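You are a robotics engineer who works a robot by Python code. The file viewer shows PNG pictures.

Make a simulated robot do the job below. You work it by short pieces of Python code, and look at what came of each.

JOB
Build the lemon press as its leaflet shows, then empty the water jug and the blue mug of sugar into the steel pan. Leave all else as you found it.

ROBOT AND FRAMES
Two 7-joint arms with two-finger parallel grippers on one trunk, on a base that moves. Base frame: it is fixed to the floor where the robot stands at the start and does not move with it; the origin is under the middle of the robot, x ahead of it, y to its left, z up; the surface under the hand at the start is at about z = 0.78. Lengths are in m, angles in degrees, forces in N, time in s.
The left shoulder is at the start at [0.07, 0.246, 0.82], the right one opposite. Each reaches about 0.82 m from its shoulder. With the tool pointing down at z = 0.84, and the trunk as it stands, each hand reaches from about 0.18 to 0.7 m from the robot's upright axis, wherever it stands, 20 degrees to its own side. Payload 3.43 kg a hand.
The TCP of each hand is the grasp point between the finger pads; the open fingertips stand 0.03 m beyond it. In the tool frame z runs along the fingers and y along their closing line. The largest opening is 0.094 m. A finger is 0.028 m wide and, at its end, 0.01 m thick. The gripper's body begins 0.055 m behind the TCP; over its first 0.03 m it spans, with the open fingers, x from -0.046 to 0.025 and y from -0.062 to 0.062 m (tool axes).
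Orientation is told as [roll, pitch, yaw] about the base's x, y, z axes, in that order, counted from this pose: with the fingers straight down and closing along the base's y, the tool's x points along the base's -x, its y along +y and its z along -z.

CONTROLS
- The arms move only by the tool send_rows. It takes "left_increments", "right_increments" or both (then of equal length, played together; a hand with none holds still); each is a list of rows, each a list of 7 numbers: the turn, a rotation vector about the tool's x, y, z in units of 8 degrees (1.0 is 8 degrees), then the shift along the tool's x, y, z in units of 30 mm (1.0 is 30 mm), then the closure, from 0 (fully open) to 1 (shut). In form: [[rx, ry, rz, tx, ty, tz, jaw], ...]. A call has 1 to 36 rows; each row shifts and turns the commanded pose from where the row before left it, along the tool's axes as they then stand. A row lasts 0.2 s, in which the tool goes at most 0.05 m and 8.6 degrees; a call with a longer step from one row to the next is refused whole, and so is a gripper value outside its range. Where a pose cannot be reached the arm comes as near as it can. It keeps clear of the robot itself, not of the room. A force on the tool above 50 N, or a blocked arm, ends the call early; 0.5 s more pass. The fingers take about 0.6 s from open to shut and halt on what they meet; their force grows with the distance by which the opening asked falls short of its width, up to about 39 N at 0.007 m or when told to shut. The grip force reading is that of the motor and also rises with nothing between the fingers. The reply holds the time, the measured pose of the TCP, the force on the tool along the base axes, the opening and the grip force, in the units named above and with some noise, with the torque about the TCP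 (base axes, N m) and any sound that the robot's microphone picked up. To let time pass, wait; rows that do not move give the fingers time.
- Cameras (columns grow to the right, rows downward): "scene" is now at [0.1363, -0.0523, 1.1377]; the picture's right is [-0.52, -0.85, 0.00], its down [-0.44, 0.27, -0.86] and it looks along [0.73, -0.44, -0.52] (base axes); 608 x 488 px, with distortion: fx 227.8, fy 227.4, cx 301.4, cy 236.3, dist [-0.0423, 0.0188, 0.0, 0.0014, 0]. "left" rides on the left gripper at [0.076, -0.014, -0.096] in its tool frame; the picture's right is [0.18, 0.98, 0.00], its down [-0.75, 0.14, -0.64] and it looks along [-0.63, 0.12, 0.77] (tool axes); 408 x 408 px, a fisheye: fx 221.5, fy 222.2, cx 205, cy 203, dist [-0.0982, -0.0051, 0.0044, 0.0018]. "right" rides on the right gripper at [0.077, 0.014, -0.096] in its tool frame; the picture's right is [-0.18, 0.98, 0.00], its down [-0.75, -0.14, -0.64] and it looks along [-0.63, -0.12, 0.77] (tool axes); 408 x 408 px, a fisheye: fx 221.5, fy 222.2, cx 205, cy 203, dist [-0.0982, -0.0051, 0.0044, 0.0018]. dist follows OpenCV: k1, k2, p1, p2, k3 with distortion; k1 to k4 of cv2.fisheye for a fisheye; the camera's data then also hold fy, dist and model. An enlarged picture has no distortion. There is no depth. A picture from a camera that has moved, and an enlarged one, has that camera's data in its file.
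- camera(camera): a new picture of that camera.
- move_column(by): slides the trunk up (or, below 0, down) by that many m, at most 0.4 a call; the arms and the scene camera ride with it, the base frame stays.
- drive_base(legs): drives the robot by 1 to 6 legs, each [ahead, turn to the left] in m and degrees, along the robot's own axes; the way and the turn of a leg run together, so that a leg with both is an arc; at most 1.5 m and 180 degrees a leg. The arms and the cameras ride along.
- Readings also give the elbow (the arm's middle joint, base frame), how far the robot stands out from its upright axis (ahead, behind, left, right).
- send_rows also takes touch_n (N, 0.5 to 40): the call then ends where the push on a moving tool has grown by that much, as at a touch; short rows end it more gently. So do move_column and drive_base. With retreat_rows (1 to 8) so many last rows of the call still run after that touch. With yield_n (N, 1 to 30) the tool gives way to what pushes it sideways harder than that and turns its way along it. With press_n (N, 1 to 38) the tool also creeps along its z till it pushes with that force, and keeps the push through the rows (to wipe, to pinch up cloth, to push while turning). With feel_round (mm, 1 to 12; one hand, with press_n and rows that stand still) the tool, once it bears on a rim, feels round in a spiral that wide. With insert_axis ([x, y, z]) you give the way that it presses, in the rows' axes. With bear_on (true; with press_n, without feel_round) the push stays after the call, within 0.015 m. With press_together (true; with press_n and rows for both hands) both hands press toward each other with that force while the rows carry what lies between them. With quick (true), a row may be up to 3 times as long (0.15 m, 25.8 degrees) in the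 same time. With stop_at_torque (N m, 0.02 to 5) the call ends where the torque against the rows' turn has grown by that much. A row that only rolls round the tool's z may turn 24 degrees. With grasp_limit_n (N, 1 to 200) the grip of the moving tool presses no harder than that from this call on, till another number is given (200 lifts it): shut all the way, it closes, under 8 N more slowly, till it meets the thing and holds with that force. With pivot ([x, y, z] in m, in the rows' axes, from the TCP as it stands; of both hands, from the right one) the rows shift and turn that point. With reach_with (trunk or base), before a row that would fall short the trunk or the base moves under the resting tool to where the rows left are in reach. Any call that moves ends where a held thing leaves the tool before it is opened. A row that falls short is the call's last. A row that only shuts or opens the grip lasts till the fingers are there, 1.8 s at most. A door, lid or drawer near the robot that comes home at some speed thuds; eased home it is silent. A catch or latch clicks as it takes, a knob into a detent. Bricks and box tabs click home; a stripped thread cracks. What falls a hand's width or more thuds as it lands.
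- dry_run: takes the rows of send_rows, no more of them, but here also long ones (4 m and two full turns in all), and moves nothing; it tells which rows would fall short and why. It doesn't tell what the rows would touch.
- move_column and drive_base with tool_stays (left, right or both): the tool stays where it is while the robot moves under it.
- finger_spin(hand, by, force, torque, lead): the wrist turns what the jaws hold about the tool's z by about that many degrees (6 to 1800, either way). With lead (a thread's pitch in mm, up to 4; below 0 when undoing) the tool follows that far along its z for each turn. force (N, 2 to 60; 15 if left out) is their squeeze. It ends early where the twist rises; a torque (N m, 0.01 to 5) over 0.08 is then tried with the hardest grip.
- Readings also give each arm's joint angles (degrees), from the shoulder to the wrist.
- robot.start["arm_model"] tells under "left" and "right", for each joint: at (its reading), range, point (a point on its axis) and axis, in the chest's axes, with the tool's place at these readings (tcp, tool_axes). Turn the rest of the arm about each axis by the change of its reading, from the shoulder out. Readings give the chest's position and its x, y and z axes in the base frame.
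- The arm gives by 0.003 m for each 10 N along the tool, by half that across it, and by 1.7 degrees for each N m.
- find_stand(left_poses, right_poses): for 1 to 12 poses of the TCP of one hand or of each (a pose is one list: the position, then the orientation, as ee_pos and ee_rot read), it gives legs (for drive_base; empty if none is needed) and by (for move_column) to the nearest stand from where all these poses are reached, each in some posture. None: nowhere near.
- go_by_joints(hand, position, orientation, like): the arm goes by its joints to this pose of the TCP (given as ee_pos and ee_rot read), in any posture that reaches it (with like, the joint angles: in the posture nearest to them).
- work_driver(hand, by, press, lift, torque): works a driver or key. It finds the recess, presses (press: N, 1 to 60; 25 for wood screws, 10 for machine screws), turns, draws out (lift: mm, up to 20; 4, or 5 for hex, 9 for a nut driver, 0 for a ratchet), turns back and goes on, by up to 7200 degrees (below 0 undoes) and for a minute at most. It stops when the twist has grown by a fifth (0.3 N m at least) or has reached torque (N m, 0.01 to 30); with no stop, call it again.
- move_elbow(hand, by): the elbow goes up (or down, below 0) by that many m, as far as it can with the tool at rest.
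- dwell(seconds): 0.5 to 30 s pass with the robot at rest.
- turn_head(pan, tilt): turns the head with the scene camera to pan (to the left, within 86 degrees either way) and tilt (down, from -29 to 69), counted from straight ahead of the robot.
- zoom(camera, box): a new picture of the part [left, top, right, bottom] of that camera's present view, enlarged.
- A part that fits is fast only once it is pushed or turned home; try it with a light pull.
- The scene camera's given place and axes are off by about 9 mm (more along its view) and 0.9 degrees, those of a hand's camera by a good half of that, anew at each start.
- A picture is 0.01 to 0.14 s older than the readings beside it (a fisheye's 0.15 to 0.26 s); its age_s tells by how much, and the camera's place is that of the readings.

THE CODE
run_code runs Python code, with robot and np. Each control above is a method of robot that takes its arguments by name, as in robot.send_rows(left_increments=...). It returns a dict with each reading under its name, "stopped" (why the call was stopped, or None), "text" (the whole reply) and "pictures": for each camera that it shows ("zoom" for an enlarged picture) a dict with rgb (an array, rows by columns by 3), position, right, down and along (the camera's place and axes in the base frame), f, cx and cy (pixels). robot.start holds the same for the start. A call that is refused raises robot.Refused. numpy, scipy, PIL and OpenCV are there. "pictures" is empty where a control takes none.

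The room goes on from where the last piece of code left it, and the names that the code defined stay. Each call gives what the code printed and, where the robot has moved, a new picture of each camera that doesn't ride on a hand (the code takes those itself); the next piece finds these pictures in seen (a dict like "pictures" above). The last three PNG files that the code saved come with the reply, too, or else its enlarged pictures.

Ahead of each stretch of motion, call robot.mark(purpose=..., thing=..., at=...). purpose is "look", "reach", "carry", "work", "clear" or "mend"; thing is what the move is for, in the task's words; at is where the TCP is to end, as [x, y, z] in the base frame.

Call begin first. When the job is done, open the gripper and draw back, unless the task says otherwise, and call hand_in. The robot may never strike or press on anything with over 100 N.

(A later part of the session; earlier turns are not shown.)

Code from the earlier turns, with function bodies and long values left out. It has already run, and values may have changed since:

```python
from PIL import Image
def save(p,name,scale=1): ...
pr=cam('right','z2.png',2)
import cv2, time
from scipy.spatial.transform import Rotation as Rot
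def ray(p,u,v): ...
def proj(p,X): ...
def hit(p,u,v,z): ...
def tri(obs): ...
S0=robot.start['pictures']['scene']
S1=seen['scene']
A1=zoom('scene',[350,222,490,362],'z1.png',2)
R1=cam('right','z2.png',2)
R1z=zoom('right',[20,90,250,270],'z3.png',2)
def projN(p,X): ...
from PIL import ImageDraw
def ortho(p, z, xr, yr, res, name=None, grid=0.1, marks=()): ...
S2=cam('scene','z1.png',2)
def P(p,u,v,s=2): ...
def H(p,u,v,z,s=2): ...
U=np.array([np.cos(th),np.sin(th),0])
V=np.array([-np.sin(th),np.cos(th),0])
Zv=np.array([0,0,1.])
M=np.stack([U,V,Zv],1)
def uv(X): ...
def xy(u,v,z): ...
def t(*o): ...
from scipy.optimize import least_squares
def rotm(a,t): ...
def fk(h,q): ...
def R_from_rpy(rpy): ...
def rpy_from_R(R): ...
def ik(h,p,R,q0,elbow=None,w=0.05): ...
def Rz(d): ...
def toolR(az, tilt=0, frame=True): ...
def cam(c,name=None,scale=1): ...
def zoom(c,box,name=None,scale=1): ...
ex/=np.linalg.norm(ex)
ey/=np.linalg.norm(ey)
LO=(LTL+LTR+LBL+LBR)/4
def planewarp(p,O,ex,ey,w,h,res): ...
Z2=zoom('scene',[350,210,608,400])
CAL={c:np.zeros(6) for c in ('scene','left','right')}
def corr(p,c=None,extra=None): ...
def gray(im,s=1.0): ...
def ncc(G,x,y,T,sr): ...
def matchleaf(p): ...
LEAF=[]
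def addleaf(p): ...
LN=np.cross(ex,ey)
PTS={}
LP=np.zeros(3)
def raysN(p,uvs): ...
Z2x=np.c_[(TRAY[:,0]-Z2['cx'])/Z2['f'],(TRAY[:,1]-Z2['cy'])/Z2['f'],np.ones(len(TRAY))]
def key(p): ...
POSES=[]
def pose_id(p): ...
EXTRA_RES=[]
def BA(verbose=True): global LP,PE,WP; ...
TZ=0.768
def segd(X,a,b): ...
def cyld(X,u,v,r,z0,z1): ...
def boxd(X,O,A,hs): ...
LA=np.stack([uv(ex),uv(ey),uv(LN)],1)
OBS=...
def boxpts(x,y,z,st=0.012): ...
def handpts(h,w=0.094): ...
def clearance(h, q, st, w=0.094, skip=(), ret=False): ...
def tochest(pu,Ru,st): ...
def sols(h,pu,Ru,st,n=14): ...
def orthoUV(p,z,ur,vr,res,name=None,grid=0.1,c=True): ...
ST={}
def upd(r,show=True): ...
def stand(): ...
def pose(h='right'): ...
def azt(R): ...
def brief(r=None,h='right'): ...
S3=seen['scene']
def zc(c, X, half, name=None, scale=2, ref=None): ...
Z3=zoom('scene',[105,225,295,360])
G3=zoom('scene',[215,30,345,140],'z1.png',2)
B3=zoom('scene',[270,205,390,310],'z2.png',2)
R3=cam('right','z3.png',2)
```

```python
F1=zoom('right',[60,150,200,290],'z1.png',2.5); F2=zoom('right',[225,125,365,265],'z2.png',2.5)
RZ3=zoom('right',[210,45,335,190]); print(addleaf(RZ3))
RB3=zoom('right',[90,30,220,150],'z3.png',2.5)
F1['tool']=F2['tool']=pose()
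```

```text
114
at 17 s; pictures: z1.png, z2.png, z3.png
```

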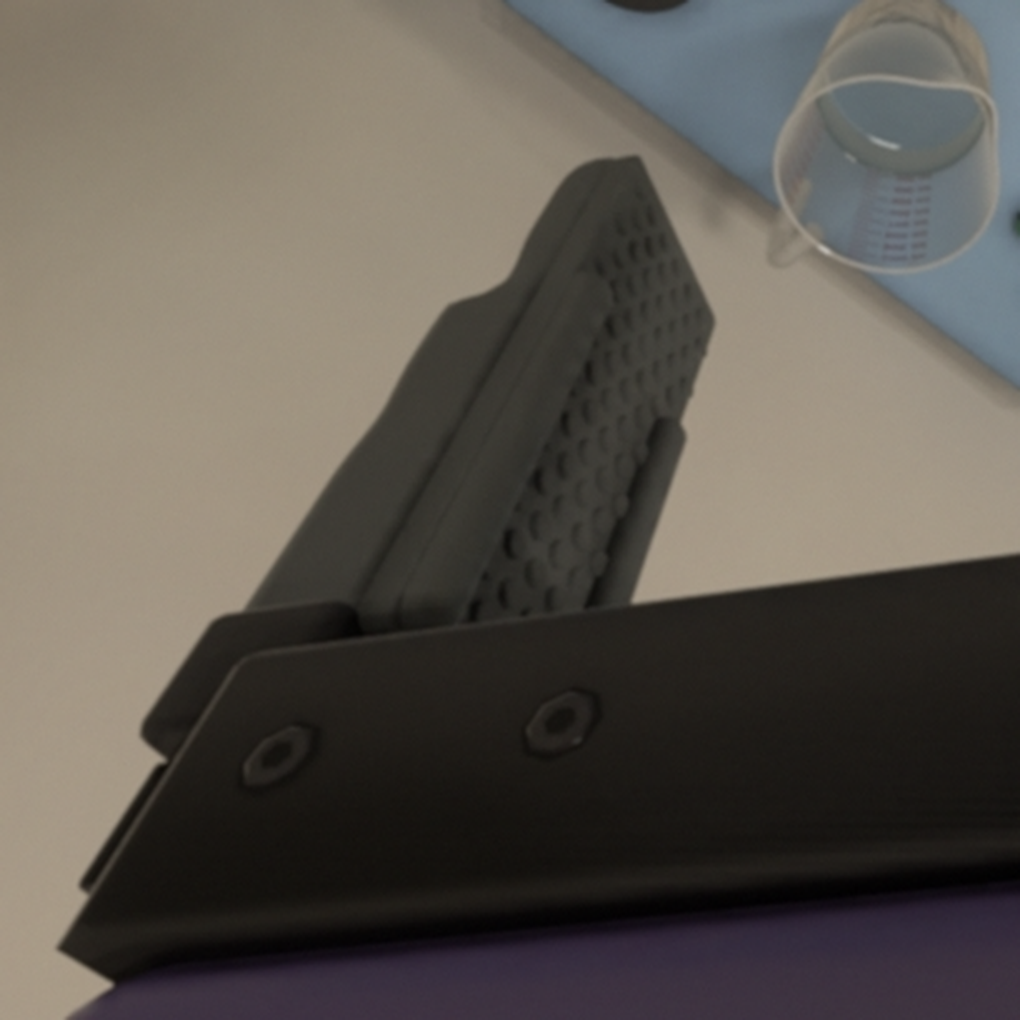

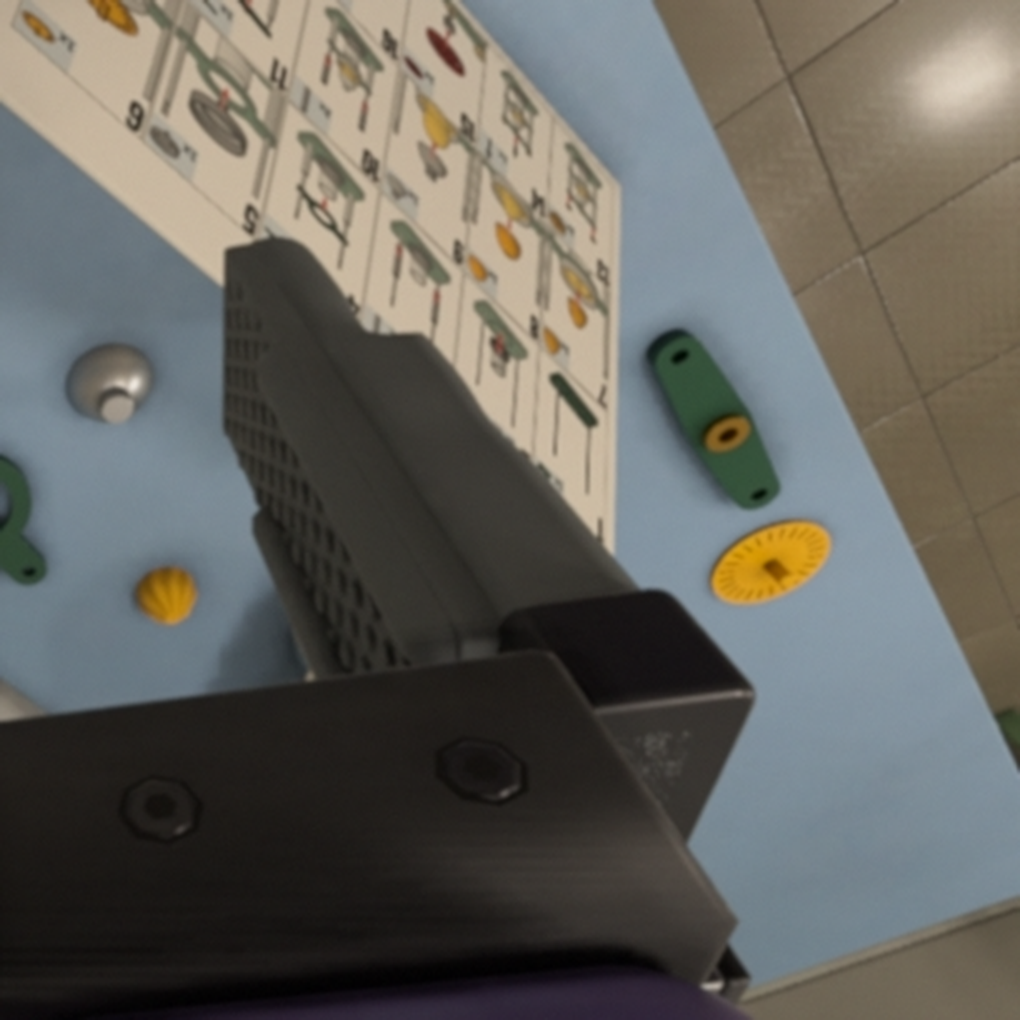

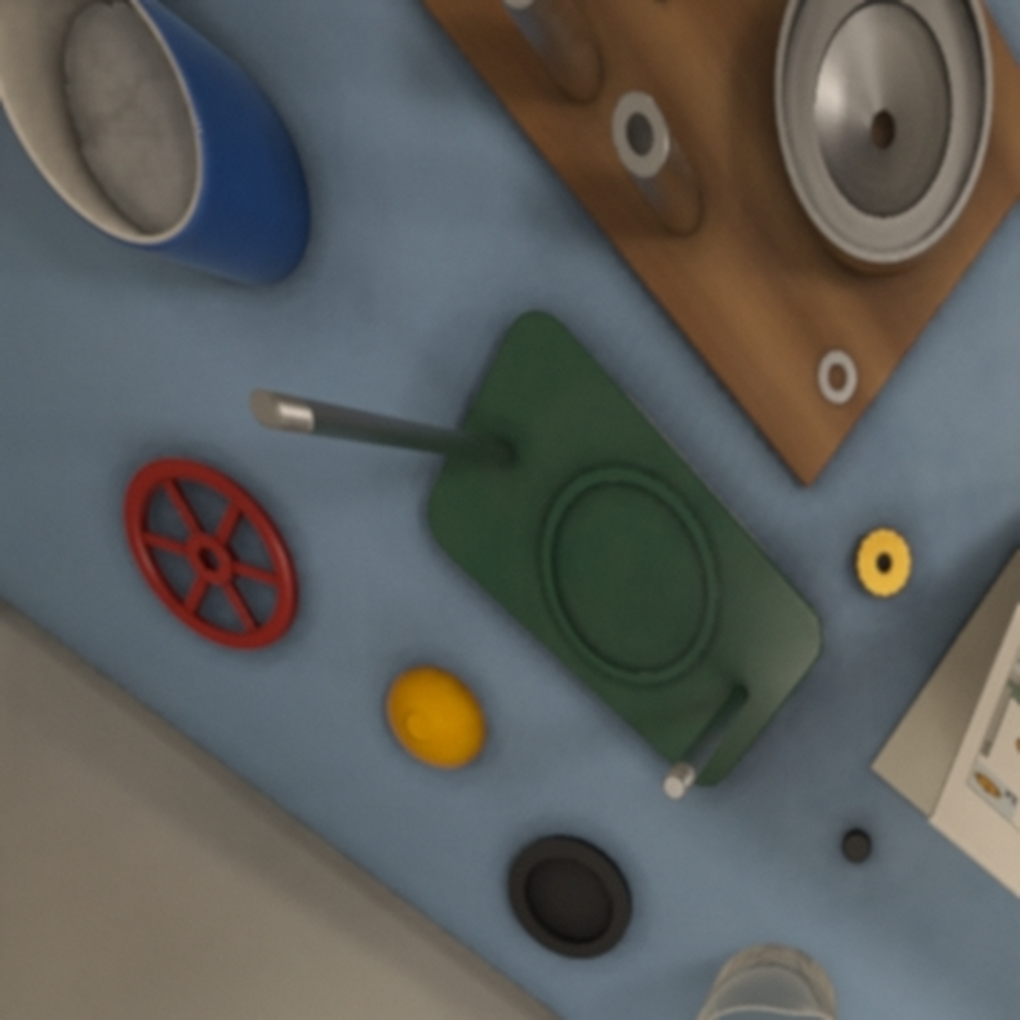

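```python
MOUNT=[]
def addmount(p,P_,R_):
    A=np.stack([p['right'],p['down'],p['along']],1); MOUNT.append(np.r_[R_.T@(p['position']-P_),(R_.T@A).ravel()])
addmount(pr,np.array([0.4017,-0.426,1.0357]),R_from_rpy([0,0,0])); addmount(R1,np.array([0.4028,-0.428,1.3351]),R_from_rpy([0,0,0])); addmount(R3,*pose())
print(np.array(MOUNT))
def mount():
    m=np.mean(MOUNT,0); u_,s_,vt=np.linalg.svd(m[3:].reshape(3,3)); return m[:3],u_@vt
def toolof(p):
    mp,mA=mount(); A=np.stack([p['right'],p['down'],p['along']],1); u_,s_,vt=np.linalg.svd(A); R_=u_@vt@mA.T; return p['position']-R_@mp,R_
G3['tool']=toolof(R3)
# params: xs,y1,y2,zs, w, ypad, xb,yb,zb,zt
EXP0=np.array([0.021,0.045,0.025,-0.064,0.0125,0.047,0.02,0.055,-0.055,-0.078])
def toolpts(e):
    xs,y1,y2,zs,w,yp,xb,yb,zb,zt=e
    return dict(sp1=(xs,y1,zs),sp2=(xs,y2,zs),sm2=(xs,-y2,zs),sm1=(xs,-y1,zs),mp=(w,-yp,0.03),mm=(-w,-yp,0.03),pp=(w,yp,0.03),pm=(-w,yp,0.03),bp=(xb,yb,zb),bm=(xb,-yb,zb),tp=(xb,yb,zt),tm=(xb,-yb,zt),tpb=(-xb,yb,zt))
TOBS=[(n,P(G3,*w)) for n,w in dict(sp1=(531,363),sp2=(597,354),sm2=(739,335),sm1=(792,328),mm=(686,801),mp=(776,818),pp=(506,924),bp=(501,430),bm=(810,376),tp=(497,290),tm=(810,261),tpb=(297,279)).items()]
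TOBS+=[(n,P(F1,*w,2.5)) for n,w in dict(sm2=(560,720),sm1=(278,755),mp=(638,156),mm=(715,320),bm=(243,657),tm=(57,948)).items()]
TOBS+=[(n,P(F2,*w,2.5)) for n,w in dict(sp1=(482,770),sp2=(160,808),pp=(226,251),pm=(225,430),bp=(553,652),tp=(737,920)).items()]
def toolres(cp,e,W,rep):
    T=toolpts(e); r=[]
    for n,(p,u,v) in TOBS:
        P_,R_=toolof(p) if p['cam']=='right' else p['tool']
        q=corr(p,_C[0][p['cam']])
        d=proj(q,P_+R_@np.array(T[n]))-(u,v); r.append(d/0.8)
        if rep: print(n,p['cam'],d.round(1),end='; ')
    if rep: print()
    return np.r_[np.concatenate(r),(e[5]-0.047)/0.0005]
import inspect
_C=[None]
src=inspect.getsource(BA) if False else None
def toolres(cp,e,W,rep):
    T=toolpts(e); r=[]
    for n,(p,u,v) in TOBS:
        P_,R_=toolof(p) if p['cam']=='right' else p['tool']
        if 'nopose' not in p: p['nopose']=dict(p)
        d=proj(cp(p['nopose']),P_+R_@np.array(T[n]))-(u,v); r.append(d/0.8)
        if rep: print(n,p['cam'],d.round(1),end='; ')
    if rep: print()
    return np.r_[np.concatenate(r),(e[5]-0.047)/0.0005]
EXTRA_RES[:]=[toolres]
PTS['rodL']+=[P(B3,366,103),P(RB3,674,788,2.5)]
PTS['rodR']+=[P(RB3,263,407,2.5)]
PTS['sl0']+=[P(RB3,640,133,2.5)]
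PTS['wa0']+=[P(RB3,837,377,2.5),P(B3,521,962)]
PTS['nutB']+=[P(RB3,884,562,2.5),P(B3,308,857)]
PTS['wheel']=[P(A1,464,261),P(RB3,208,558,2.5)]
PTS['lemon']=[P(A1,308,269),P(B3,666,315),P(RB3,418,724,2.5)]
PTS['bar']+=[P(F2,728,435,2.5)]
PTS['trayc']=[P(A1,352,613),P(B3,462,854),P(RB3,807,485,2.5)]
BA()
```

```text
[[ 0.0748  0.0123 -0.0967 -0.1835 -0.7536 -0.6312  0.983  -0.1402 -0.1184  0.0008 -0.6422  0.7665]
 [ 0.0755  0.0132 -0.0961 -0.1851 -0.7532 -0.6312  0.9827 -0.1423 -0.1185 -0.0006 -0.6423  0.7665]
 [ 0.0763  0.0118 -0.0959 -0.1828 -0.7537 -0.6314  0.9831 -0.1412 -0.1161 -0.0016 -0.642   0.7668]]
leaf scene 139 rms px 0.10
leaf scene 31 rms px 0.06
leaf scene 91 rms px 0.14
leaf scene 14 rms px 0.05
leaf scene 139 rms px 0.29
leaf right 127 rms px 0.22
leaf right 46 rms px 0.13
leaf left 72 rms px 0.11
leaf right 78 rms px 0.22
leaf scene 140 rms px 0.15
leaf right 114 rms px 0.16
rodR [ 0.7619 -0.5328  1.0293] [3.2 0.6 1.2]
rodL [ 0.7568 -0.3637  1.0332] [1.  2.  2.7 1. ]
sl0 [ 0.6165 -0.519   0.8759] [2.4 0.3 0.8]
sl1 [ 0.6195 -0.5799  0.8746] [0.4 1.4]
sl2 [ 0.6172 -0.6359  0.8781] [0.4 1.8]
sl3 [ 0.6176 -0.6947  0.8768] [0.4 1. ]
wa0 [ 0.6067 -0.4215  0.7772] [0.2 0.4 0.9 0.3]
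wa1 [ 0.5708 -0.572   0.7739] [0.4 1.3]
nutB [ 0.6436 -0.3466  0.783 ] [0.9 0.1 0.5 0.3]
nutA [0.6416 0.1951 0.7831] [0.8 0.3 0.8 0.7]
bar [0.4943 0.3467 0.7925] [0.2 0.1 0.5 1.  0.1]
wheel [ 0.9345 -0.6351  0.7728] [0.7 0.4]
lemon [ 0.9158 -0.4992  0.7994] [1.  1.1 0.5]
trayc [ 0.6514 -0.4024  0.7747] [0.6 0.3 0.9]
sp1 scene [ 0.3 -0.1]; sp2 scene [-0.3  0. ]; sm2 scene [-0.4 -0.1]; sm1 scene [-0.5 -0.2]; mm scene [-0.2 -4.4]; mp scene [-0.4 -4. ]; pp scene [ 0.6 -4.2]; bp scene [ 1.9 -2. ]; bm scene [ 0.1 -0. ]; tp scene [-1.6  1.5]; tm scene [0.3 0. ]; tpb scene [0.5 0.9]; sm2 right [0.1 0.4]; sm1 right [-0.1 -0.2]; mp right [0.5 0.8]; mm right [0.5 1.3]; bm right [-0.1 -0.3]; tm right [-0.1 -0.4]; sp1 right [ 0.1 -0.2]; sp2 right [ 0.  -0.2]; pp right [0.4 0.2]; pm right [ 0. -1.]; bp right [-0.5 -0. ]; tp right [0.4 1.4]; 
scene mm [  3.9  -6.8 -16.8] deg [ 0.26 -0.35 -0.18] sd [0.6 1.  0.9] [0.09 0.08 0.07]
left mm [ 7.7 -0.6  1.3] deg [-0.18 -0.28 -0.42] sd [2.  1.5 1.8] [0.12 0.14 0.13]
right mm [ 3.4  2.2 -3. ] deg [0.07 0.33 0.2 ] sd [0.2 0.4 0.7] [0.09 0.09 0.06]
pose err rms [0.3365 0.9435 1.2991 1.0038 1.1325 1.0072] extra [ 0.0242  0.0392  0.0215 -0.0623  0.0134  0.0474  0.0236  0.0469 -0.0539 -0.0724]
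at 17 s; pictures: none, as the robot has not moved
```

```python
SIGP=[0.0004,0.0007]
def BA(verbose=True,pr_pts=True):
    global LP,WP,PE,PEID
    names=list(PTS); cams=['scene','left','right']
    pics=[Z2]+[p for p,m in LEAF]+[o[0] for n in names for o in PTS[n]]+[o[1][0] for o in TOBS if o[1][0]['cam']=='scene']
    ids=sorted({pose_id(p) for p in pics}); idx={i:k for k,i in enumerate(ids)}
    pid={id(p):idx[pose_id(p)] for p in pics}
    X0=[tri([(corr(p),u,v) for p,u,v in PTS[n]])[0] for n in names]
    x0=np.r_[np.concatenate([CAL[c] for c in cams]),LP,np.zeros(6*len(ids)),np.ravel(X0),EXP0]
    n0=21; n1=n0+6*len(ids); n2=n1+3*len(names)
    sg=np.r_[[0.006]*2,0.009,[0.009]*3,[0.003]*3,[0.0055]*3,[0.003]*3,[0.0055]*3]
    def f(x,rep=False):
        C={c:x[6*i:6*i+6] for i,c in enumerate(cams)}; E=x[n0:n1].reshape(-1,6); cache={}
        def cp(p):
            if id(p) not in cache: cache[id(p)]=corr(p,C[p['cam']],E[pid[id(p)]] if id(p) in pid else None)
            return cache[id(p)]
        r=[x[:18]/sg,(E/np.r_[[SIGP[0]]*3,[SIGP[1]]*3]).ravel()]
        z=cp(Z2); D=Z2x@np.stack([z['right'],z['down'],z['along']]); n=LN+x[18]*ex+x[19]*ey; O=LO+x[20]*LN
        Xs=z['position']+D*(((O-z['position'])@n)/(D@n))[:,None]
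        rb=lambda e: e/(1+e*e/4)**0.25
        for p,m in LEAF:
            u,v=projN(cp(p),Xs[m[:,0].astype(int)]); e=np.r_[u-m[:,1],v-m[:,2]]
            r.append(e/(0.3*max(1,np.sqrt(len(m)/25))))
            if rep: print(p['cam'][0],'%.2f'%np.sqrt((e**2).mean()),end='; ')
        W=x[n1:n2].reshape(-1,3)
        if rep: print()
        for n_,X in zip(names,W):
            es=[]
            for p,u,v in PTS[n_]:
                e=proj(cp(p),X)-(u,v); r.append(rb(e/0.7)); es.append(np.hypot(*e))
            if rep and pr_pts: print(n_,uv(X).round(4),np.round(es,1))
        for g in EXTRA_RES: r.append(rb(g(cp,x[n2:],dict(zip(names,W)),rep)))
        return np.concatenate(r)
    s=least_squares(f,x0,x_scale=0.001,max_nfev=20)
    x=s.x
    for i,c in enumerate(cams): CAL[c]=x[6*i:6*i+6]
    LP=x[18:21]; WP=dict(zip(names,x[n1:n2].reshape(-1,3))); PE=x[n0:n1].reshape(-1,6); EXP0[:]=x[n2:]; PEID=ids
    sd=np.sqrt(np.diag(np.linalg.pinv(s.jac.T@s.jac)))
    if verbose: f(x,True)
    for i,c in enumerate(cams): print(c,'mm',(CAL[c][:3]*1e3).round(1),'deg',np.degrees(CAL[c][3:]).round(2),'sd',(sd[6*i:6*i+3]*1e3).round(1),np.degrees(sd[6*i+3:6*i+6]).round(2))
    print('cost',round(s.cost,1),'extra',EXP0)
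    if verbose:
        for i,e in zip(ids,PE): print(POSES[i][0][0],uv(POSES[i][1][:3]).round(2),(uv(e[:3])*1e3).round(1),(uv(e[3:])*1e3).round(1))
EXP0=np.r_[EXP0[:10],0.03]
def toolpts(e):
    xs,y1,y2,zs,w,yp,xb,yb,zb,zt,zf=e
    return dict(sp1=(xs,y1,zs),sp2=(xs,y2,zs),sm2=(xs,-y2,zs),sm1=(xs,-y1,zs),mp=(w,-yp,zf),mm=(-w,-yp,zf),pp=(w,yp,zf),pm=(-w,yp,zf),bp=(xb,yb,zb),bm=(xb,-yb,zb),tp=(xb,yb,zt),tm=(xb,-yb,zt),tpb=(-xb,yb,zt))
EXTRA_RES[:]=[toolres,lambda cp,e,W,rep: np.array([(e[10]-0.03)/0.002])]
BA(pr_pts=False)
```

```text
s 0.06; s 0.06; s 0.11; s 0.05; s 0.29; r 0.14; r 0.10; l 0.10; r 0.14; s 0.05; r 0.13; 
sp1 scene [ 0.1 -0.4]; sp2 scene [-0.3 -0.2]; sm2 scene [ 0. -0.]; sm1 scene [0. 0.]; mm scene [-0. -1.]; mp scene [-0.1 -0.3]; pp scene [-0.3  0. ]; bp scene [ 1.2 -2. ]; bm scene [0.6 0.5]; tp scene [-2.3  1.1]; tm scene [0.9 0.3]; tpb scene [-0.3  0.2]; sm2 right [0.4 0.6]; sm1 right [-0.   0.3]; mp right [0.2 0. ]; mm right [0.1 0.4]; bm right [0.  0.4]; tm right [0.2 0.1]; sp1 right [-0.1 -0.8]; sp2 right [ 0.1 -0.5]; pp right [-0.3 -0.8]; pm right [-0.6 -2.1]; bp right [-0.7 -0.3]; tp right [0.3 0.3]; 
scene mm [  4.   -6.2 -17.1] deg [ 0.31 -0.27 -0.3 ] sd [0.4 1.1 0.9] [0.05 0.05 0.04]
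left mm [ 2.9 -1.8 -1.2] deg [-0.02 -0.39 -0.45] sd [1.1 1.3 1.4] [0.08 0.09 0.08]
right mm [ 3.3  2.2 -3.7] deg [0.21 0.43 0.26] sd [0.1 0.9 1. ] [0.05 0.06 0.04]
cost 95.1 extra [ 0.0244  0.0395  0.0217 -0.0625  0.0136  0.048   0.0237  0.0473 -0.0539 -0.0726  0.0316]
s [0.12 0.07 1.41] [ 0.2 -0.1 -0. ] [-0.2  0.2  0.1]
s [0.15 0.   1.14] [-0.1  0.1 -0.1] [0.1 0.2 0. ]
s [ 0.15 -0.    1.44] [-0.1  0.1 -0.1] [-0.   0.1  0.1]
r [ 0.45 -0.27  1.43] [-0.2 -0.   0.3] [ 0.8  0.5 -0.6]
r [ 0.45 -0.27  1.43] [-0.1 -0.1  0.2] [-0.3  0.1  0.1]
l [0.3  0.49 1.37] [-0.1  0.  -0.1] [-0.1  0.1 -0. ]
r [ 0.45 -0.27  1.13] [ 0.4 -0.3  0. ] [ 0.1 -0.3 -0.5]
l [0.3  0.49 1.36] [ 0.   0.1 -0. ] [ 0.1 -0.1  0.1]
l [0.3  0.49 1.07] [-0.  -0.1  0.1] [-0.1 -0.1 -0. ]
s [ 0.23 -0.36  1.42] [ 0.2  0.  -0.2] [-0.1  0.   0. ]
r [ 0.63 -0.37  1.43] [-0.1  0.3 -0.2] [ 0.3 -0.3  0.5]
at 17 s; pictures: none, as the robot has not moved
```

```python
_al=np.array([-0.6312,-0.118,0.7666]);_al/=np.linalg.norm(_al); _r=np.array([-0.118,0.6312,0]);_r/=np.linalg.norm(_r)
def mount(): return np.array([0.0765,0.0143,-0.096]),np.stack([_r,np.cross(_al,_r),_al],1)
G3['tool']=toolof(R3)
BA()
def circ_edges(p,C,r,n=72,span=0.003,sign=0,arc=None,nrm=Zv,ch=None):
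    # edge points near a projected circle (world centre C), searched radially
    q=corr(p); g=cv2.GaussianBlur(p['rgb'].astype(np.float32),(0,0),0.7)
    e1=np.cross(V,nrm); e1/=np.linalg.norm(e1); e2=np.cross(nrm,e1); out=[]
    for a in np.linspace(0,360,n,endpoint=False):
        if arc is not None and not any((a-a0)%360<=(a1-a0)%360 for a0,a1 in arc): continue
        d=e1*np.cos(np.radians(a))+e2*np.sin(np.radians(a)); rs=np.linspace(r-span,r+span,41)
        u,v=projN(q,C+rs[:,None]*d)
        if u.min()<1 or v.min()<1 or u.max()>g.shape[1]-2 or v.max()>g.shape[0]-2: continue
        s=cv2.remap(g,u[None].astype(np.float32),v[None].astype(np.float32),cv2.INTER_CUBIC)[0]
        if ch is not None: s=s@np.array(ch,float)[:,None]
        ds=s[4:]-s[:-4]
        m=np.linalg.norm(ds,axis=1) if sign==0 else sign*ds.sum(1)
        k=m.argmax()
        if 0<k<len(m)-1 and m[k]>4:
            o=0.5*(m[k-1]-m[k+1])/(m[k-1]-2*m[k]+m[k+1]-1e-9); kk=k+2+o
            out.append((np.interp(kk,np.arange(41),u),np.interp(kk,np.arange(41),v)))
    return np.array(out)
def fitcirc(views,C,r,fixz=False,fixr=False,spans=(0.003,0.0015),show=None,sign=0,ch=None):
    # views: list of pic or (pic,arcs); C in uvz
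    C=xy(*C); views=[v if isinstance(v,tuple) else (v,None) for v in views]
    for sp in spans:
        E=[(corr(p),circ_edges(p,C,r,span=sp,arc=arc,sign=sign,ch=ch)) for p,arc in views]
        D=[(q['position'],raysN(q,e)) for q,e in E if len(e)]
        z0,r0=C[2],r
        def f(x):
            o=[]
            for O,d in D:
                X=O+d*((x[2]-O[2])/d[:,2])[:,None]; o.append((np.hypot(X[:,0]-x[0],X[:,1]-x[1])-x[3])/0.0003)
            return np.r_[np.concatenate(o),(x[2]-z0)/(1e-6 if fixz else 0.003),(x[3]-r0)/(1e-6 if fixr else 0.003)]
        s=least_squares(f,np.r_[C,r],loss='cauchy',x_scale=0.001); C=s.x[:3]; r=s.x[3]
    res=np.abs(s.fun[:-2])*0.3
    print('circle',uv(C).round(4),'dia %.4f'%(2*r),'n',[len(e) for q,e in E],'med mm %.2f'%np.median(res),'inl %.2f'%(res<0.5).mean())
    if show:
        ims=[]
        for q,e in E: ims.append(crop(q,C,r*1.5,[(C,r)],e,corrected=True))
        Image.fromarray(np.hstack(ims)).save(show)
    return uv(C),r
def crop(p,C,half,circs=(),pts=(),size=400,corrected=False,marks=()):
    q=p if corrected else corr(p)
    c=proj(q,C); hp=max(np.linalg.norm(proj(q,C+half*d)-c) for d in (q['right'],q['down'])); s=size/(2*hp)
    A=np.array([[s,0,size/2-s*c[0]],[0,s,size/2-s*c[1]]]); im=cv2.warpAffine(q['rgb'],A,(size,size),flags=cv2.INTER_CUBIC)
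    T=lambda w:(A@np.r_[w,1])
    for C_,r in circs:
        for a in np.radians(np.arange(0,360,10)):
            w=T(proj(q,C_+r*(U*np.cos(a)+V*np.sin(a)))); cv2.circle(im,(int(round(w[0]*16)),int(round(w[1]*16))),16,(255,0,0),-1,cv2.LINE_AA,4)
    for e in pts:
        w=T(e); cv2.circle(im,(int(round(w[0])),int(round(w[1]))),1,(0,255,0),-1)
    for X in marks:
        w=T(proj(q,X)); cv2.drawMarker(im,(int(round(w[0])),int(round(w[1]))),(255,0,255),cv2.MARKER_CROSS,12,1)
    return im
def HU(p,u,v,z,s=2):
    _,a,b=P(p,u,v,s); return uv(hit(corr(p),a,b,z))
def TRI(*o):
    X,r=tri([(corr(p),u,v) for p,u,v in o]); return uv(X).round(4),r
print('coaster',TRI(P(B3,379,294),P(RB3,570,896,2.5)),'ring',TRI(P(B3,571,603),P(RB3,631,573,2.5)))
print('feet',TRI(P(B3,361,609),P(RB3,738,694,2.5)),TRI(P(B3,780,608),P(RB3,505,451,2.5),P(A1,466,431)))
```

```text
s 0.06; s 0.06; s 0.11; s 0.06; s 0.29; r 0.13; r 0.10; l 0.10; r 0.14; s 0.05; r 0.14; 
rodR [ 0.7546 -0.5265  1.0413] [0.7 1.7 0.5]
rodL [ 0.7512 -0.3624  1.0407] [1.3 2.4 1.  0.5]
sl0 [ 0.6128 -0.5145  0.8877] [0.4 0.7 0.3]
sl1 [ 0.6105 -0.5698  0.8904] [0. 0.]
sl2 [ 0.608  -0.6242  0.894 ] [0.2 0.3]
sl3 [ 0.6094 -0.6826  0.892 ] [0.4 0.8]
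wa0 [ 0.6026 -0.4196  0.7881] [0.3 0.6 0.4 0.5]
wa1 [ 0.5631 -0.5625  0.7916] [0.1 0.2]
nutB [ 0.6389 -0.3458  0.7937] [0.4 0.3 0.3 0.1]
nutA [0.6368 0.19   0.7913] [0.5 0.4 0.5 0.8]
bar [0.492  0.3404 0.7986] [0.3 0.1 0.4 0.8 0.3]
wheel [ 0.9216 -0.6264  0.7898] [0.2 0.2]
lemon [ 0.9041 -0.4948  0.8139] [0.7 0.5 0.1]
trayc [ 0.6464 -0.4007  0.786 ] [0.4 0.1 0.3]
sp1 scene [ 0.  -0.4]; sp2 scene [-0.4 -0.2]; sm2 scene [ 0. -0.]; sm1 scene [0.1 0. ]; mm scene [-0.2 -0.9]; mp scene [-0.1 -0.2]; pp scene [-0.5  0.1]; bp scene [ 0.9 -1.9]; bm scene [0.6 0.6]; tp scene [-2.5  1.1]; tm scene [0.9 0.3]; tpb scene [-0.4  0.1]; sm2 right [0.4 0.6]; sm1 right [-0.1  0.2]; mp right [0.1 0.1]; mm right [0.  0.7]; bm right [0.  0.3]; tm right [0.1 0.1]; sp1 right [-0.2 -0.7]; sp2 right [ 0.2 -0.4]; pp right [-0.4 -0.5]; pm right [-0.7 -1.8]; bp right [-0.8 -0.2]; tp right [0.3 0.3]; 
scene mm [  4.6  -6.3 -16.4] deg [ 0.29 -0.28 -0.32] sd [0.4 1.2 0.9] [0.05 0.05 0.04]
left mm [ 2.4 -1.8 -0.5] deg [ 0.01 -0.37 -0.47] sd [1.1 1.3 1.4] [0.08 0.09 0.08]
right mm [ 1.6  2.6 -2.6] deg [0.25 0.49 0.26] sd [0.1 0.9 1.1] [0.05 0.06 0.04]
cost 95.6 extra [ 0.0245  0.0396  0.0217 -0.0615  0.0136  0.0482  0.0238  0.0475 -0.0528 -0.0716  0.0329]
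s [0.12 0.07 1.41] [ 0.  -0.3  0.1] [-0.2  0.4 -0.1]
s [0.15 0.   1.14] [-0.   0.1 -0.3] [0.  0.3 0.1]
s [ 0.15 -0.    1.44] [ 0.   0.2 -0.1] [-0.  -0.1  0.1]
r [ 0.45 -0.27  1.43] [-0.2  0.1  0.3] [ 0.9  0.4 -0.5]
r [ 0.45 -0.27  1.43] [-0.1  0.   0.3] [-0.1  0.   0.1]
l [0.3  0.49 1.37] [-0.1  0.1 -0.1] [-0.1  0.   0. ]
r [ 0.45 -0.27  1.13] [ 0.3  0.  -0.1] [ 0.1 -0.2 -0.3]
l [0.3  0.49 1.36] [0.  0.1 0. ] [ 0.1 -0.1  0.1]
l [0.3  0.49 1.07] [-0.  -0.1  0.1] [-0.1 -0.  -0.1]
s [ 0.23 -0.36  1.42] [ 0.3 -0.2 -0. ] [-0.2 -0.2 -0.2]
r [ 0.63 -0.37  1.43] [-0.2  0.  -0.1] [-0.  -0.1  0.4]
coaster (array([ 0.9383, -0.3685,  0.7932]), array([0.0008, 0.0008])) ring (array([ 0.7478, -0.445 ,  0.804 ]), array([0.001, 0.001]))
feet (array([ 0.7527, -0.363 ,  0.7922]), array([0.0006, 0.0006])) (array([ 0.7532, -0.5266,  0.7982]), array([0.001 , 0.0006, 0.0009]))
at 17 s; pictures: none, as the robot has not moved
```

```python
TZ=0.779
C3=zc('scene',xy(0.938,-0.368,0.79),50); CR3=zc('right',xy(0.938,-0.368,0.79),34); RR3=zc('right',xy(0.752,-0.445,0.80),34); RS3=zc('scene',xy(0.752,-0.445,0.80),50)
def tiles(ims,name,cols=3):
    while len(ims)%cols: ims=ims+[np.zeros_like(ims[0])]
    Image.fromarray(np.vstack([np.hstack(ims[i:i+cols]) for i in range(0,len(ims),cols)])).save(name)
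def bright(im,g=0.55): return (255*(im/255.)**g).astype(np.uint8)
c,r=fitcirc([(C3,[(280,80)]),CR3],(0.938,-0.368,0.793),0.044)
c2,r2=fitcirc([(RS3,[(280,80)]),(A1,[(280,60)]),RR3],(0.752,-0.445,0.801),0.0455,spans=(0.002,0.0012))
tiles([bright(crop(q,xy(*c),0.06,[(xy(*c),r)],size=560)) for q in (C3,CR3)]+[bright(crop(q,xy(*c2),0.065,[(xy(*c2),r2)],size=560)) for q in (RS3,RR3)],'z1.png',2)
```

```text
circle [ 0.937  -0.3675  0.7959] dia 0.0881 n [30, 45] med mm 0.26 inl 0.73
circle [ 0.7523 -0.4442  0.8014] dia 0.0909 n [33, 26, 71] med mm 0.23 inl 0.87
at 17 s; pictures: z1.png
```

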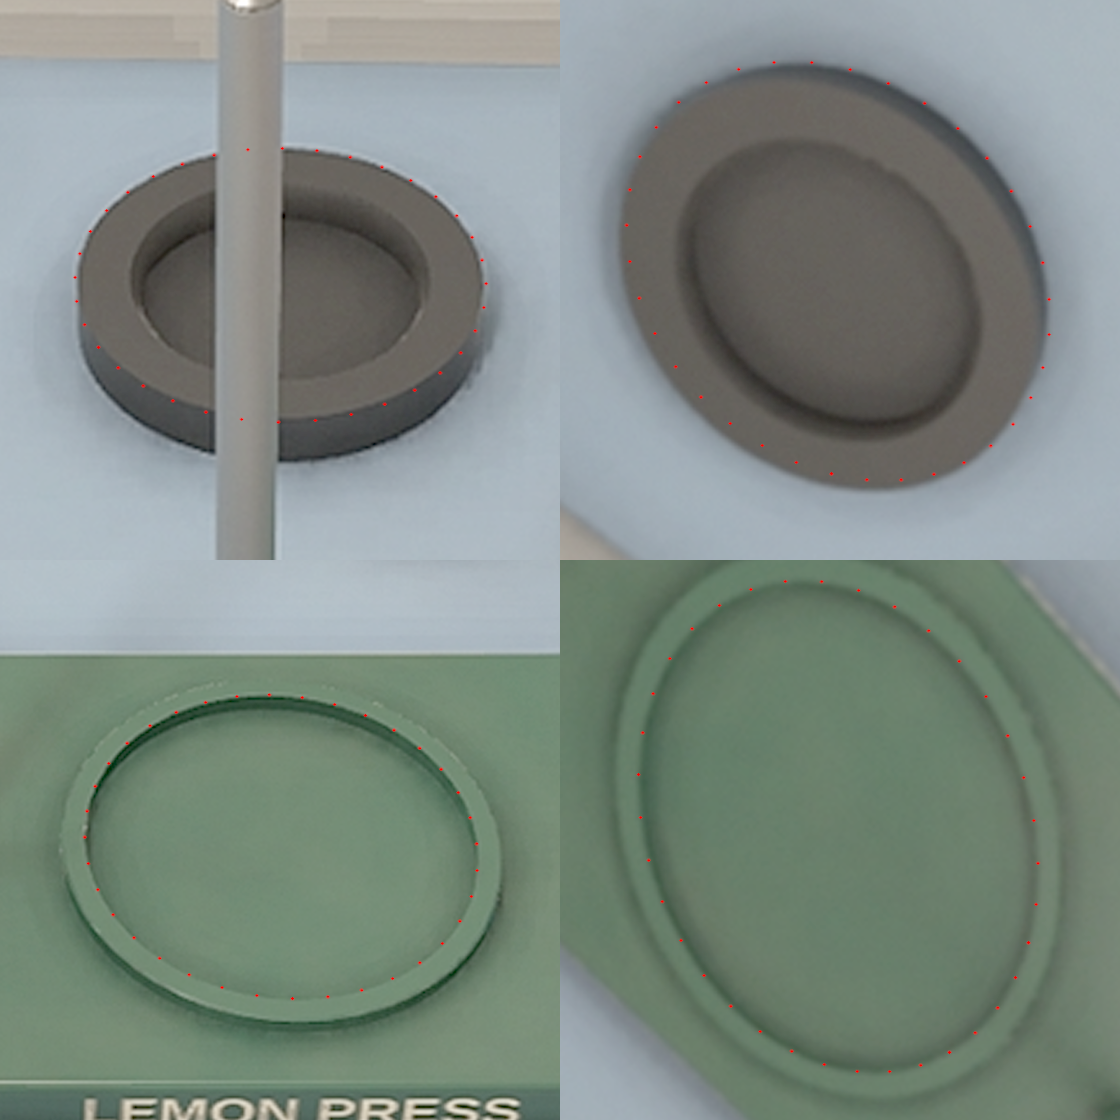

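```python
from scipy.spatial.transform import Slerp
RODL=np.array([0.7515,-0.3626]); RODR=np.array([0.7540,-0.5266]); RODZ=1.041
OBS['rodL']=lambda X: cyld(X,*RODL,0.005,0.77,RODZ); OBS['rodR']=lambda X: cyld(X,*RODR,0.005,0.77,RODZ)
OBS['back']=lambda X:1.022-X[:,0]; OBS['rwall']=lambda X:X[:,1]+0.835
OBS['table']=lambda X: boxd(X,np.array([0.725,0.17,TZ-0.02]),np.eye(3),np.array([0.305,1.03,0.02]))
OBS['jug']=lambda X: cyld(X,0.895,-0.205,0.06,TZ,TZ+0.18); OBS['mug']=lambda X: cyld(X,0.755,-0.672,0.043,TZ,TZ+0.10)
for i,v_ in enumerate((-0.5145,-0.570,-0.626,-0.682)): OBS['sl%d'%i]=(lambda v_: lambda X: cyld(X,0.611,v_,0.011,TZ,0.89))(v_)
LC=[TRI((S0,190.5,166),(S1,219,279.5),P(S2,785,443),(S3,112,243))[0],TRI((S1,358.5,252.5),P(S2,1209,570),P(B3,73,241),P(RB3,929,820,2.5))[0],TRI((S0,390,271),(S1,371,344),P(S2,1049,780),(S3,282.5,330))[0],TRI((S0,216,311),(S1,236.5,386),P(S2,716,630),(S3,132,346))[0]]
print(LC)
OBS['leaflet']=lambda X: boxd(X,np.mean(LC,0),LA,np.array([0.213,0.152,0.004]))
def truepose():
    p=cam('right'); P_,R_=toolof(p); return P_,R_,p
def W_(u,v,z,az,tilt=0): return (xy(u,v,z),toolR(az,tilt))
def path(start,wps,step=0.035,rstep=7.0,blend=0.05,ease=True,endstep=None):
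    # returns list of poses, one per row, and the fraction of the way
    Ps=[start[0]]+[w[0] for w in wps]; Rs=[start[1]]+[w[1] for w in wps]
    D=[max(np.linalg.norm(Ps[i+1]-Ps[i]),np.degrees(np.linalg.norm(Rot.from_matrix(Rs[i].T@Rs[i+1]).as_rotvec()))*step/rstep,1e-6) for i in range(len(wps))]
    s=np.r_[0,np.cumsum(D)]; N=600; ss=np.linspace(0,s[-1],N)
    X=np.stack([np.interp(ss,s,np.array(Ps)[:,k]) for k in range(3)],1)
    Q=Slerp(s,Rot.from_matrix(Rs))(ss).as_quat()
    for i in range(1,N):
        if Q[i]@Q[i-1]<0: Q[i]*=-1
    k=int(min(blend,0.5*min(D[0],D[-1]))/s[-1]*N) if len(wps)>1 else 0
    if k>0:
        def sm(A):
            B=np.vstack([2*A[0]-A[k:0:-1],A,2*A[-1]-A[-2:-k-2:-1]]); ker=np.ones(2*k+1)/(2*k+1)
            return np.stack([np.convolve(B[:,j],ker,'valid') for j in range(A.shape[1])],1)
        X=sm(X);Q=sm(Q)
    ds=np.maximum(np.linalg.norm(np.diff(X,axis=0),axis=1),np.degrees((Rot.from_quat(Q[:-1]).inv()*Rot.from_quat(Q[1:])).magnitude())*step/rstep)
    c=np.r_[0,np.cumsum(ds)]+np.arange(N)*1e-12; L=c[-1]; mid=0.5*(c[1:]+c[:-1])
    v0=0.3*step; ve=endstep or v0; acc=0.3*step
    vel=np.minimum(step,np.minimum(np.sqrt(v0**2+2*acc*mid),np.sqrt(ve**2+2*0.6*acc*(L-mid)))) if ease else np.full(N-1,step)
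    tt=np.r_[0,np.cumsum(ds/vel)]+np.arange(N)*1e-12; n=max(1,int(np.ceil(tt[-1]-1e-6)))
    ii=np.interp(np.linspace(0,tt[-1],n+1)[1:],tt,np.arange(N))
    out=[]
    for f_ in ii:
        i=min(int(f_),N-2); a=f_-i; out.append((X[i]*(1-a)+X[i+1]*a,Rot.from_quat(Q[i]*(1-a)+Q[i+1]*a).as_matrix()))
    return out
def torows(start,poses,jaws):
    rows=[]; P0,R0_=start
    for (P1,R1_),j in zip(poses,jaws):
        rv=np.degrees(Rot.from_matrix(R0_.T@R1_).as_rotvec())/8; t_=R0_.T@(P1-P0)/0.03
        rows.append([*map(float,rv),*map(float,t_),float(j)]); P0,R0_=P1,R1_
    return rows
def jawof(w): return float(np.clip(1-w/0.0942,0,1))
JAW=0.0
def sim(poses,w=0.094,skip=(),q=None,st=None,show=True,up=0):
    q=np.array(ST['right_joint angles']) if q is None else q; st=st or stand(); worst={}; emax=0
    for i,(P_,R_) in enumerate(poses):
        p_,Rc=tochest(uv(P_),M.T@R_,st); q,e=ik('right',p_,Rc,q,elbow=(fk('right',q)[2][3]+[0,0,up]) if up else None); emax=max(emax,e)
        for d,a,b in clearance('right',q,st,w,skip)[:6]:
            if d<worst.get((a,b),(9,))[0]: worst[(a,b)]=(round(d,3),i)
    el=Rz(st[2])@fk('right',q)[2][3]+[st[0],st[1],st[3]]
    if show: print('sim n',len(poses),'err %.3f'%emax,'q',q.round(),'elbow',el.round(3),[(k[0]+'-'+k[1],float(v[0]),v[1]) for k,v in sorted(worst.items(),key=lambda t:t[1])[:4]])
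    return q
def plan(wps,w=None,skip=(),**kw):
    s=truepose()[:2]; ps=path(s,wps,**kw); q=sim(ps,w or ST['right_width'],skip)
    rows=torows(s,ps,[JAW]*len(ps))
    if len(rows)<=36: print('dry:',robot.dry_run(right_increments=rows)['text'])
    return q
def go(wps,jaw=None,jspan=(0,0.7),step=0.035,rstep=7.0,blend=0.05,ease=True,endstep=None,hold=0,show=True,start=None,**kw):
    global JAW,LASTR
    s=start or truepose()[:2]; ps=path(s,wps,step,rstep,blend,ease,endstep); ps+= [ps[-1]]*hold; n=len(ps)
    j1=JAW if jaw is None else jaw
    js=[JAW+(j1-JAW)*np.clip(((i+1)/n-jspan[0])/max(jspan[1]-jspan[0],1e-6),0,1) for i in range(n)]
    rows=torows(s,ps,js)
    for i in range(0,n,36):
        r=robot.send_rows(right_increments=rows[i:i+36],**kw); upd(r,show); LASTR=r
        if r.get('stopped'): break
    JAW=j1
    if show:
        P_,R_,_=truepose(); print('   true',uv(P_).round(4),azt(R_).round(2),'miss mm',(uv(P_-ps[-1][0])*1e3).round(1))
    return r
def mark(purpose,thing,uvz): robot.mark(purpose=purpose,thing=thing,at=[float(a) for a in xy(*uvz)])
def dirv(az): return np.array([np.cos(np.radians(az)),np.sin(np.radians(az))])
CO=np.array([0.9375,-0.3680]); az=65; g=CO+0.0355*dirv(az+90)
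wps=[W_(*g,1.17,az),W_(*g,0.87,az)]
plan(wps,0.04); plan(wps+[W_(*g,0.818,az)],0.04)
```

```text
[array([0.6296, 0.1378, 1.0368]), array([ 0.6831, -0.2785,  1.0408]), array([ 0.5376, -0.3026,  0.7782]), array([0.4713, 0.1148, 0.7886])]
sim n 19 err 0.000 q [117.  29. -35.  59.  41. -69. -43.] elbow [ 0.606 -0.382  1.21 ] [('body-jug', 0.034, 18), ('arm-rodL', 0.045, 18), ('body-back', 0.05, 18), ('cam-jug', 0.053, 18)]
dry: every row is in reach
sim n 21 err 0.000 q [110.  31. -31.  55.  42. -65. -44.] elbow [ 0.616 -0.38   1.175] [('arm-rodL', 0.009, 20), ('body-jug', 0.034, 20), ('cam-jug', 0.041, 20), ('arm-jug', 0.043, 20)]
dry: every row is in reach
at 17 s; pictures: scene
```

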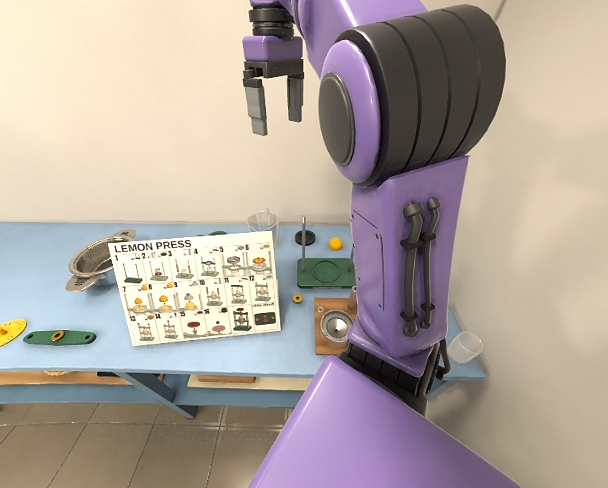

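```python
def swivel(pu,Ru,st,q0,w=0.04,skip=(),n=7,only=None):
    p_,R_=tochest(pu,Ru,st); q,e=ik('right',p_,R_,q0)
    if e>0.001: print('  unreachable',round(e,3)); return
    pts=fk('right',q)[2]; a=pts[5]-pts[1]; a/=np.linalg.norm(a); up=Zv-a*(a@Zv); up/=np.linalg.norm(up); rt=np.cross(a,up)
    for ang in np.linspace(-30,60,n):
        tgt=(pts[1]+pts[5])/2+0.3*(up*np.cos(np.radians(ang))+rt*np.sin(np.radians(ang)))
        q2,e=ik('right',p_,R_,q,elbow=tgt); el=Rz(st[2])@fk('right',q2)[2][3]+[st[0],st[1],st[3]]
        c=[x for x in clearance('right',q2,st,w,skip) if only is None or x[1]==only][0]
        print('  sw %d'%ang,q2.round(),el.round(3),'e %.3f'%e,'%.3f'%c[0],c[1:])
st=stand()
for z in (1.118,1.17):
    print(z); swivel((*g,0.818),toolR(az,0,False),(*st[:3],z),[110,31,-31,55,42,-65,-44],only='arm',n=4)
st2=(st[0]+0.05*np.cos(np.radians(st[2])),st[1]+0.05*np.sin(np.radians(st[2])),st[2],1.17)
print(st2); swivel((*g,0.818),toolR(az,0,False),st2,[110,31,-31,55,42,-65,-44],only='arm',n=4)
print('tilt toward the robot')
for tl in (-10,):
    R_=Rot.from_euler('y',-tl,degrees=True).as_matrix()@toolR(az,0,False); swivel((*g,0.818),R_,st,[110,31,-31,55,42,-65,-44],only='arm',n=4)
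```

```text
1.118
  sw -30 [107.  27. -38.  55.  54. -67. -48.] [ 0.61  -0.364  1.168] e 0.000 0.005 ('arm', 'rodL')
  sw 0 [114.  39. -17.  55.  18. -63. -35.] [ 0.626 -0.418  1.183] e 0.000 0.016 ('arm', 'rodL')
  sw 30 [116.  53.   7.  55. -15. -67. -19.] [ 0.637 -0.474  1.169] e 0.000 0.026 ('arm', 'rodL')
  sw 60 [106.  65.  39.  55. -40. -77.  -7.] [ 0.64  -0.515  1.135] e 0.000 0.024 ('arm', 'rodR')
1.17
  sw -30 [ 98.  30. -33.  49.  53. -64. -47.] [ 0.618 -0.371  1.18 ] e 0.000 0.011 ('arm', 'rodL')
  sw 0 [104.  41. -10.  49.  18. -60. -36.] [ 0.632 -0.416  1.193] e 0.000 0.021 ('arm', 'rodL')
  sw 30 [103.  53.  15.  49. -15. -64. -22.] [ 0.64  -0.463  1.183] e 0.000 0.027 ('arm', 'rodL')
  sw 60 [ 92.  63.  46.  49. -39. -72. -12.] [ 0.641 -0.497  1.156] e 0.000 0.031 ('arm', 'rodL')
(np.float64(0.13540544185846842), np.float64(-0.36415760023279037), np.float64(55.89626681608001), 1.17)
  sw -30 [106.  28. -37.  65.  55. -56. -60.] [ 0.641 -0.327  1.214] e 0.000 0.030 ('arm', 'rodL')
  sw 0 [115.  43. -18.  65.  14. -50. -43.] [ 0.658 -0.394  1.232] e 0.000 0.038 ('arm', 'rodL')
  sw 30 [119.  59.   3.  65. -23. -56. -22.] [ 0.665 -0.463  1.216] e 0.000 0.042 ('arm', 'rodL')
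  sw 60 [107.  73.  35.  65. -48. -68.  -8.] [ 0.662 -0.512  1.176] e 0.000 0.043 ('arm', 'rodL')
tilt toward the robot
  sw -30 [ 97.  34. -32.  35.  59. -90. -35.] [ 0.626 -0.392  1.122] e 0.000 -0.007 ('arm', 'rodL')
  sw 0 [101.  42.  -9.  35.  30. -87. -28.] [ 0.634 -0.42   1.13 ] e 0.000 0.005 ('arm', 'rodL')
  sw 30 [100.  50.  16.  35.   3. -88. -20.] [ 0.639 -0.448  1.124] e 0.000 0.016 ('arm', 'rodL')
  sw 60 [ 94.  57.  43.  35. -19. -93. -13.] [ 0.641 -0.469  1.109] e 0.000 0.022 ('arm', 'rodL')
at 17 s; pictures: none, as the robot has not moved
```

```python
mark('reach','the black coaster ring',(*g,0.818))
upd(robot.move_column(by=0.06),False)
go([W_(*g,1.17,az),W_(*g,0.92,az)],jaw=jawof(0.04),blend=0.1)
R4=cam('right','z1.png',2)
print(clearance('right',ST['right_joint angles'],stand(),0.04)[:3])
```

```text
t 22.4 uvz [ 0.9039 -0.3521  0.9184] az,tilt,roll [65.  -0.1 -0.2] F [-0.  -0.2  0.6] T [-0.03  0.03  0.  ] w 0.04 g 0.1
   q [113.7, 25.4, -39.7, 59.0, 50.7, -69.4, -46.2] elbow [ 0.602 -0.366  1.261] stand [ 0.107 -0.405 55.896  1.178]
   > right joints allow a turn about the tool's z of: [220.0, -160.0]
   true [ 0.9039 -0.353   0.9207] [64.86 -0.06 -0.22] miss mm [-1.4  0.   0.7]
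[(np.float64(0.03817604376109912), 'body', 'jug'), (np.float64(0.05250387842235904), 'body', 'back'), (np.float64(0.0605480806560445), 'fing', 'jug')]
at 22 s; pictures: scene, z1.png
```

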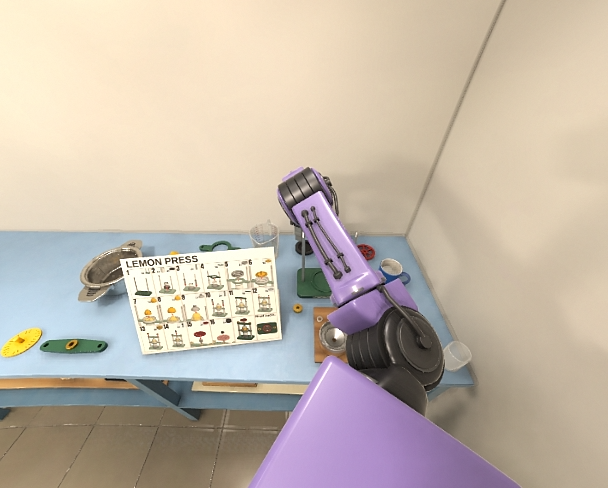

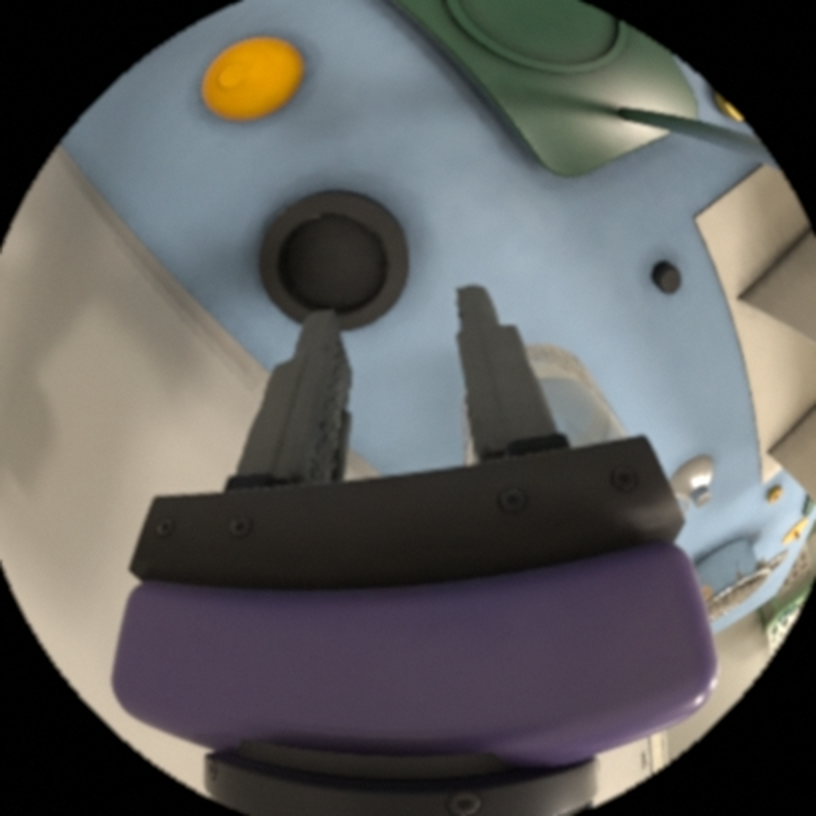

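```python
CR4=zc('right',xy(0.938,-0.368,0.79),50); LR4=zc('right',xy(0.904,-0.495,0.81),40); KR4=zc('right',xy(0.76,-0.27,0.79),34)
c,r=fitcirc([(CR4,[(100,20)])],(0.938,-0.368,0.793),0.044,fixz=True)
c,r=fitcirc([(C3,[(280,80)]),(CR4,[(100,20)]),CR3],(0.938,-0.368,0.793),0.044)
S4=seen['scene'];S4['cam']='scene'
Z4=zoom('scene',[110,235,300,370]); print(addleaf(Z4))
def sheet(items,name,size=500,cols=3,g=0.7):
    # items: (pic,uvz,half[,circles r]) ; keeps maps for clicks
    global SH
    SH=[];ims=[]
    for it in items:
        p,c,half=it[:3]; C=xy(*c); q=corr(p); cc=proj(q,C); hp=max(np.linalg.norm(proj(q,C+half*d)-cc) for d in (q['right'],q['down'])); s=size/(2*hp)
        circs=[(xy(*a[:3]),a[3]) for a in (it[3] if len(it)>3 else [])]; marks=[xy(*a) for a in (it[4] if len(it)>4 else [])]
        ims.append(bright(crop(p,C,half,circs,size=size,marks=marks),g)); SH.append((p,cc,s,size,cols))
    tiles(ims,name,cols)
def K(x,y):
    size,cols=SH[0][3:]; i=int(y//size)*cols+int(x//size); p,cc,s=SH[i][:3]
    return (p,cc[0]+(x%size-size/2)/s,cc[1]+(y%size-size/2)/s)
def KH(x,y,z):
    p,u,v=K(x,y); return uv(hit(corr(p),u,v,z)).round(4)
sheet([(CR4,c,0.06,[(*c,r)]),(LR4,(0.904,-0.495,0.80),0.045,[],[uv(WP['lemon'])]),(KR4,(0.76,-0.27,0.79),0.04)],'z1.png')
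q=np.array(ST['right_joint angles'])
swivel((*g,0.818),toolR(az,0,False),stand(),q,only='arm',n=4)
plan([W_(*g,0.818,az)])
```

```text
circle [ 0.9412 -0.3673  0.793 ] dia 0.0898 n [49] med mm 0.21 inl 0.69
circle [ 0.9374 -0.3675  0.7955] dia 0.0882 n [30, 30, 53] med mm 0.33 inl 0.64
140
  sw -30 [ 96.  30. -32.  47.  53. -64. -47.] [ 0.618 -0.372  1.18 ] e 0.000 0.011 ('arm', 'rodL')
  sw 0 [102.  41. -10.  47.  19. -60. -36.] [ 0.632 -0.415  1.193] e 0.000 0.020 ('arm', 'rodL')
  sw 30 [101.  53.  16.  47. -13. -63. -23.] [ 0.639 -0.459  1.184] e 0.000 0.027 ('arm', 'rodL')
  sw 60 [ 91.  62.  46.  47. -38. -71. -13.] [ 0.64  -0.492  1.16 ] e 0.000 0.030 ('arm', 'rodL')
sim n 6 err 0.000 q [ 96.  30. -32.  47.  53. -64. -47.] elbow [ 0.618 -0.372  1.18 ] [('arm-rodL', 0.011, 5), ('body-jug', 0.033, 1), ('cam-jug', 0.041, 4), ('arm-jug', 0.043, 4)]
dry: every row is in reach
at 22 s; pictures: scene, z1.png
```

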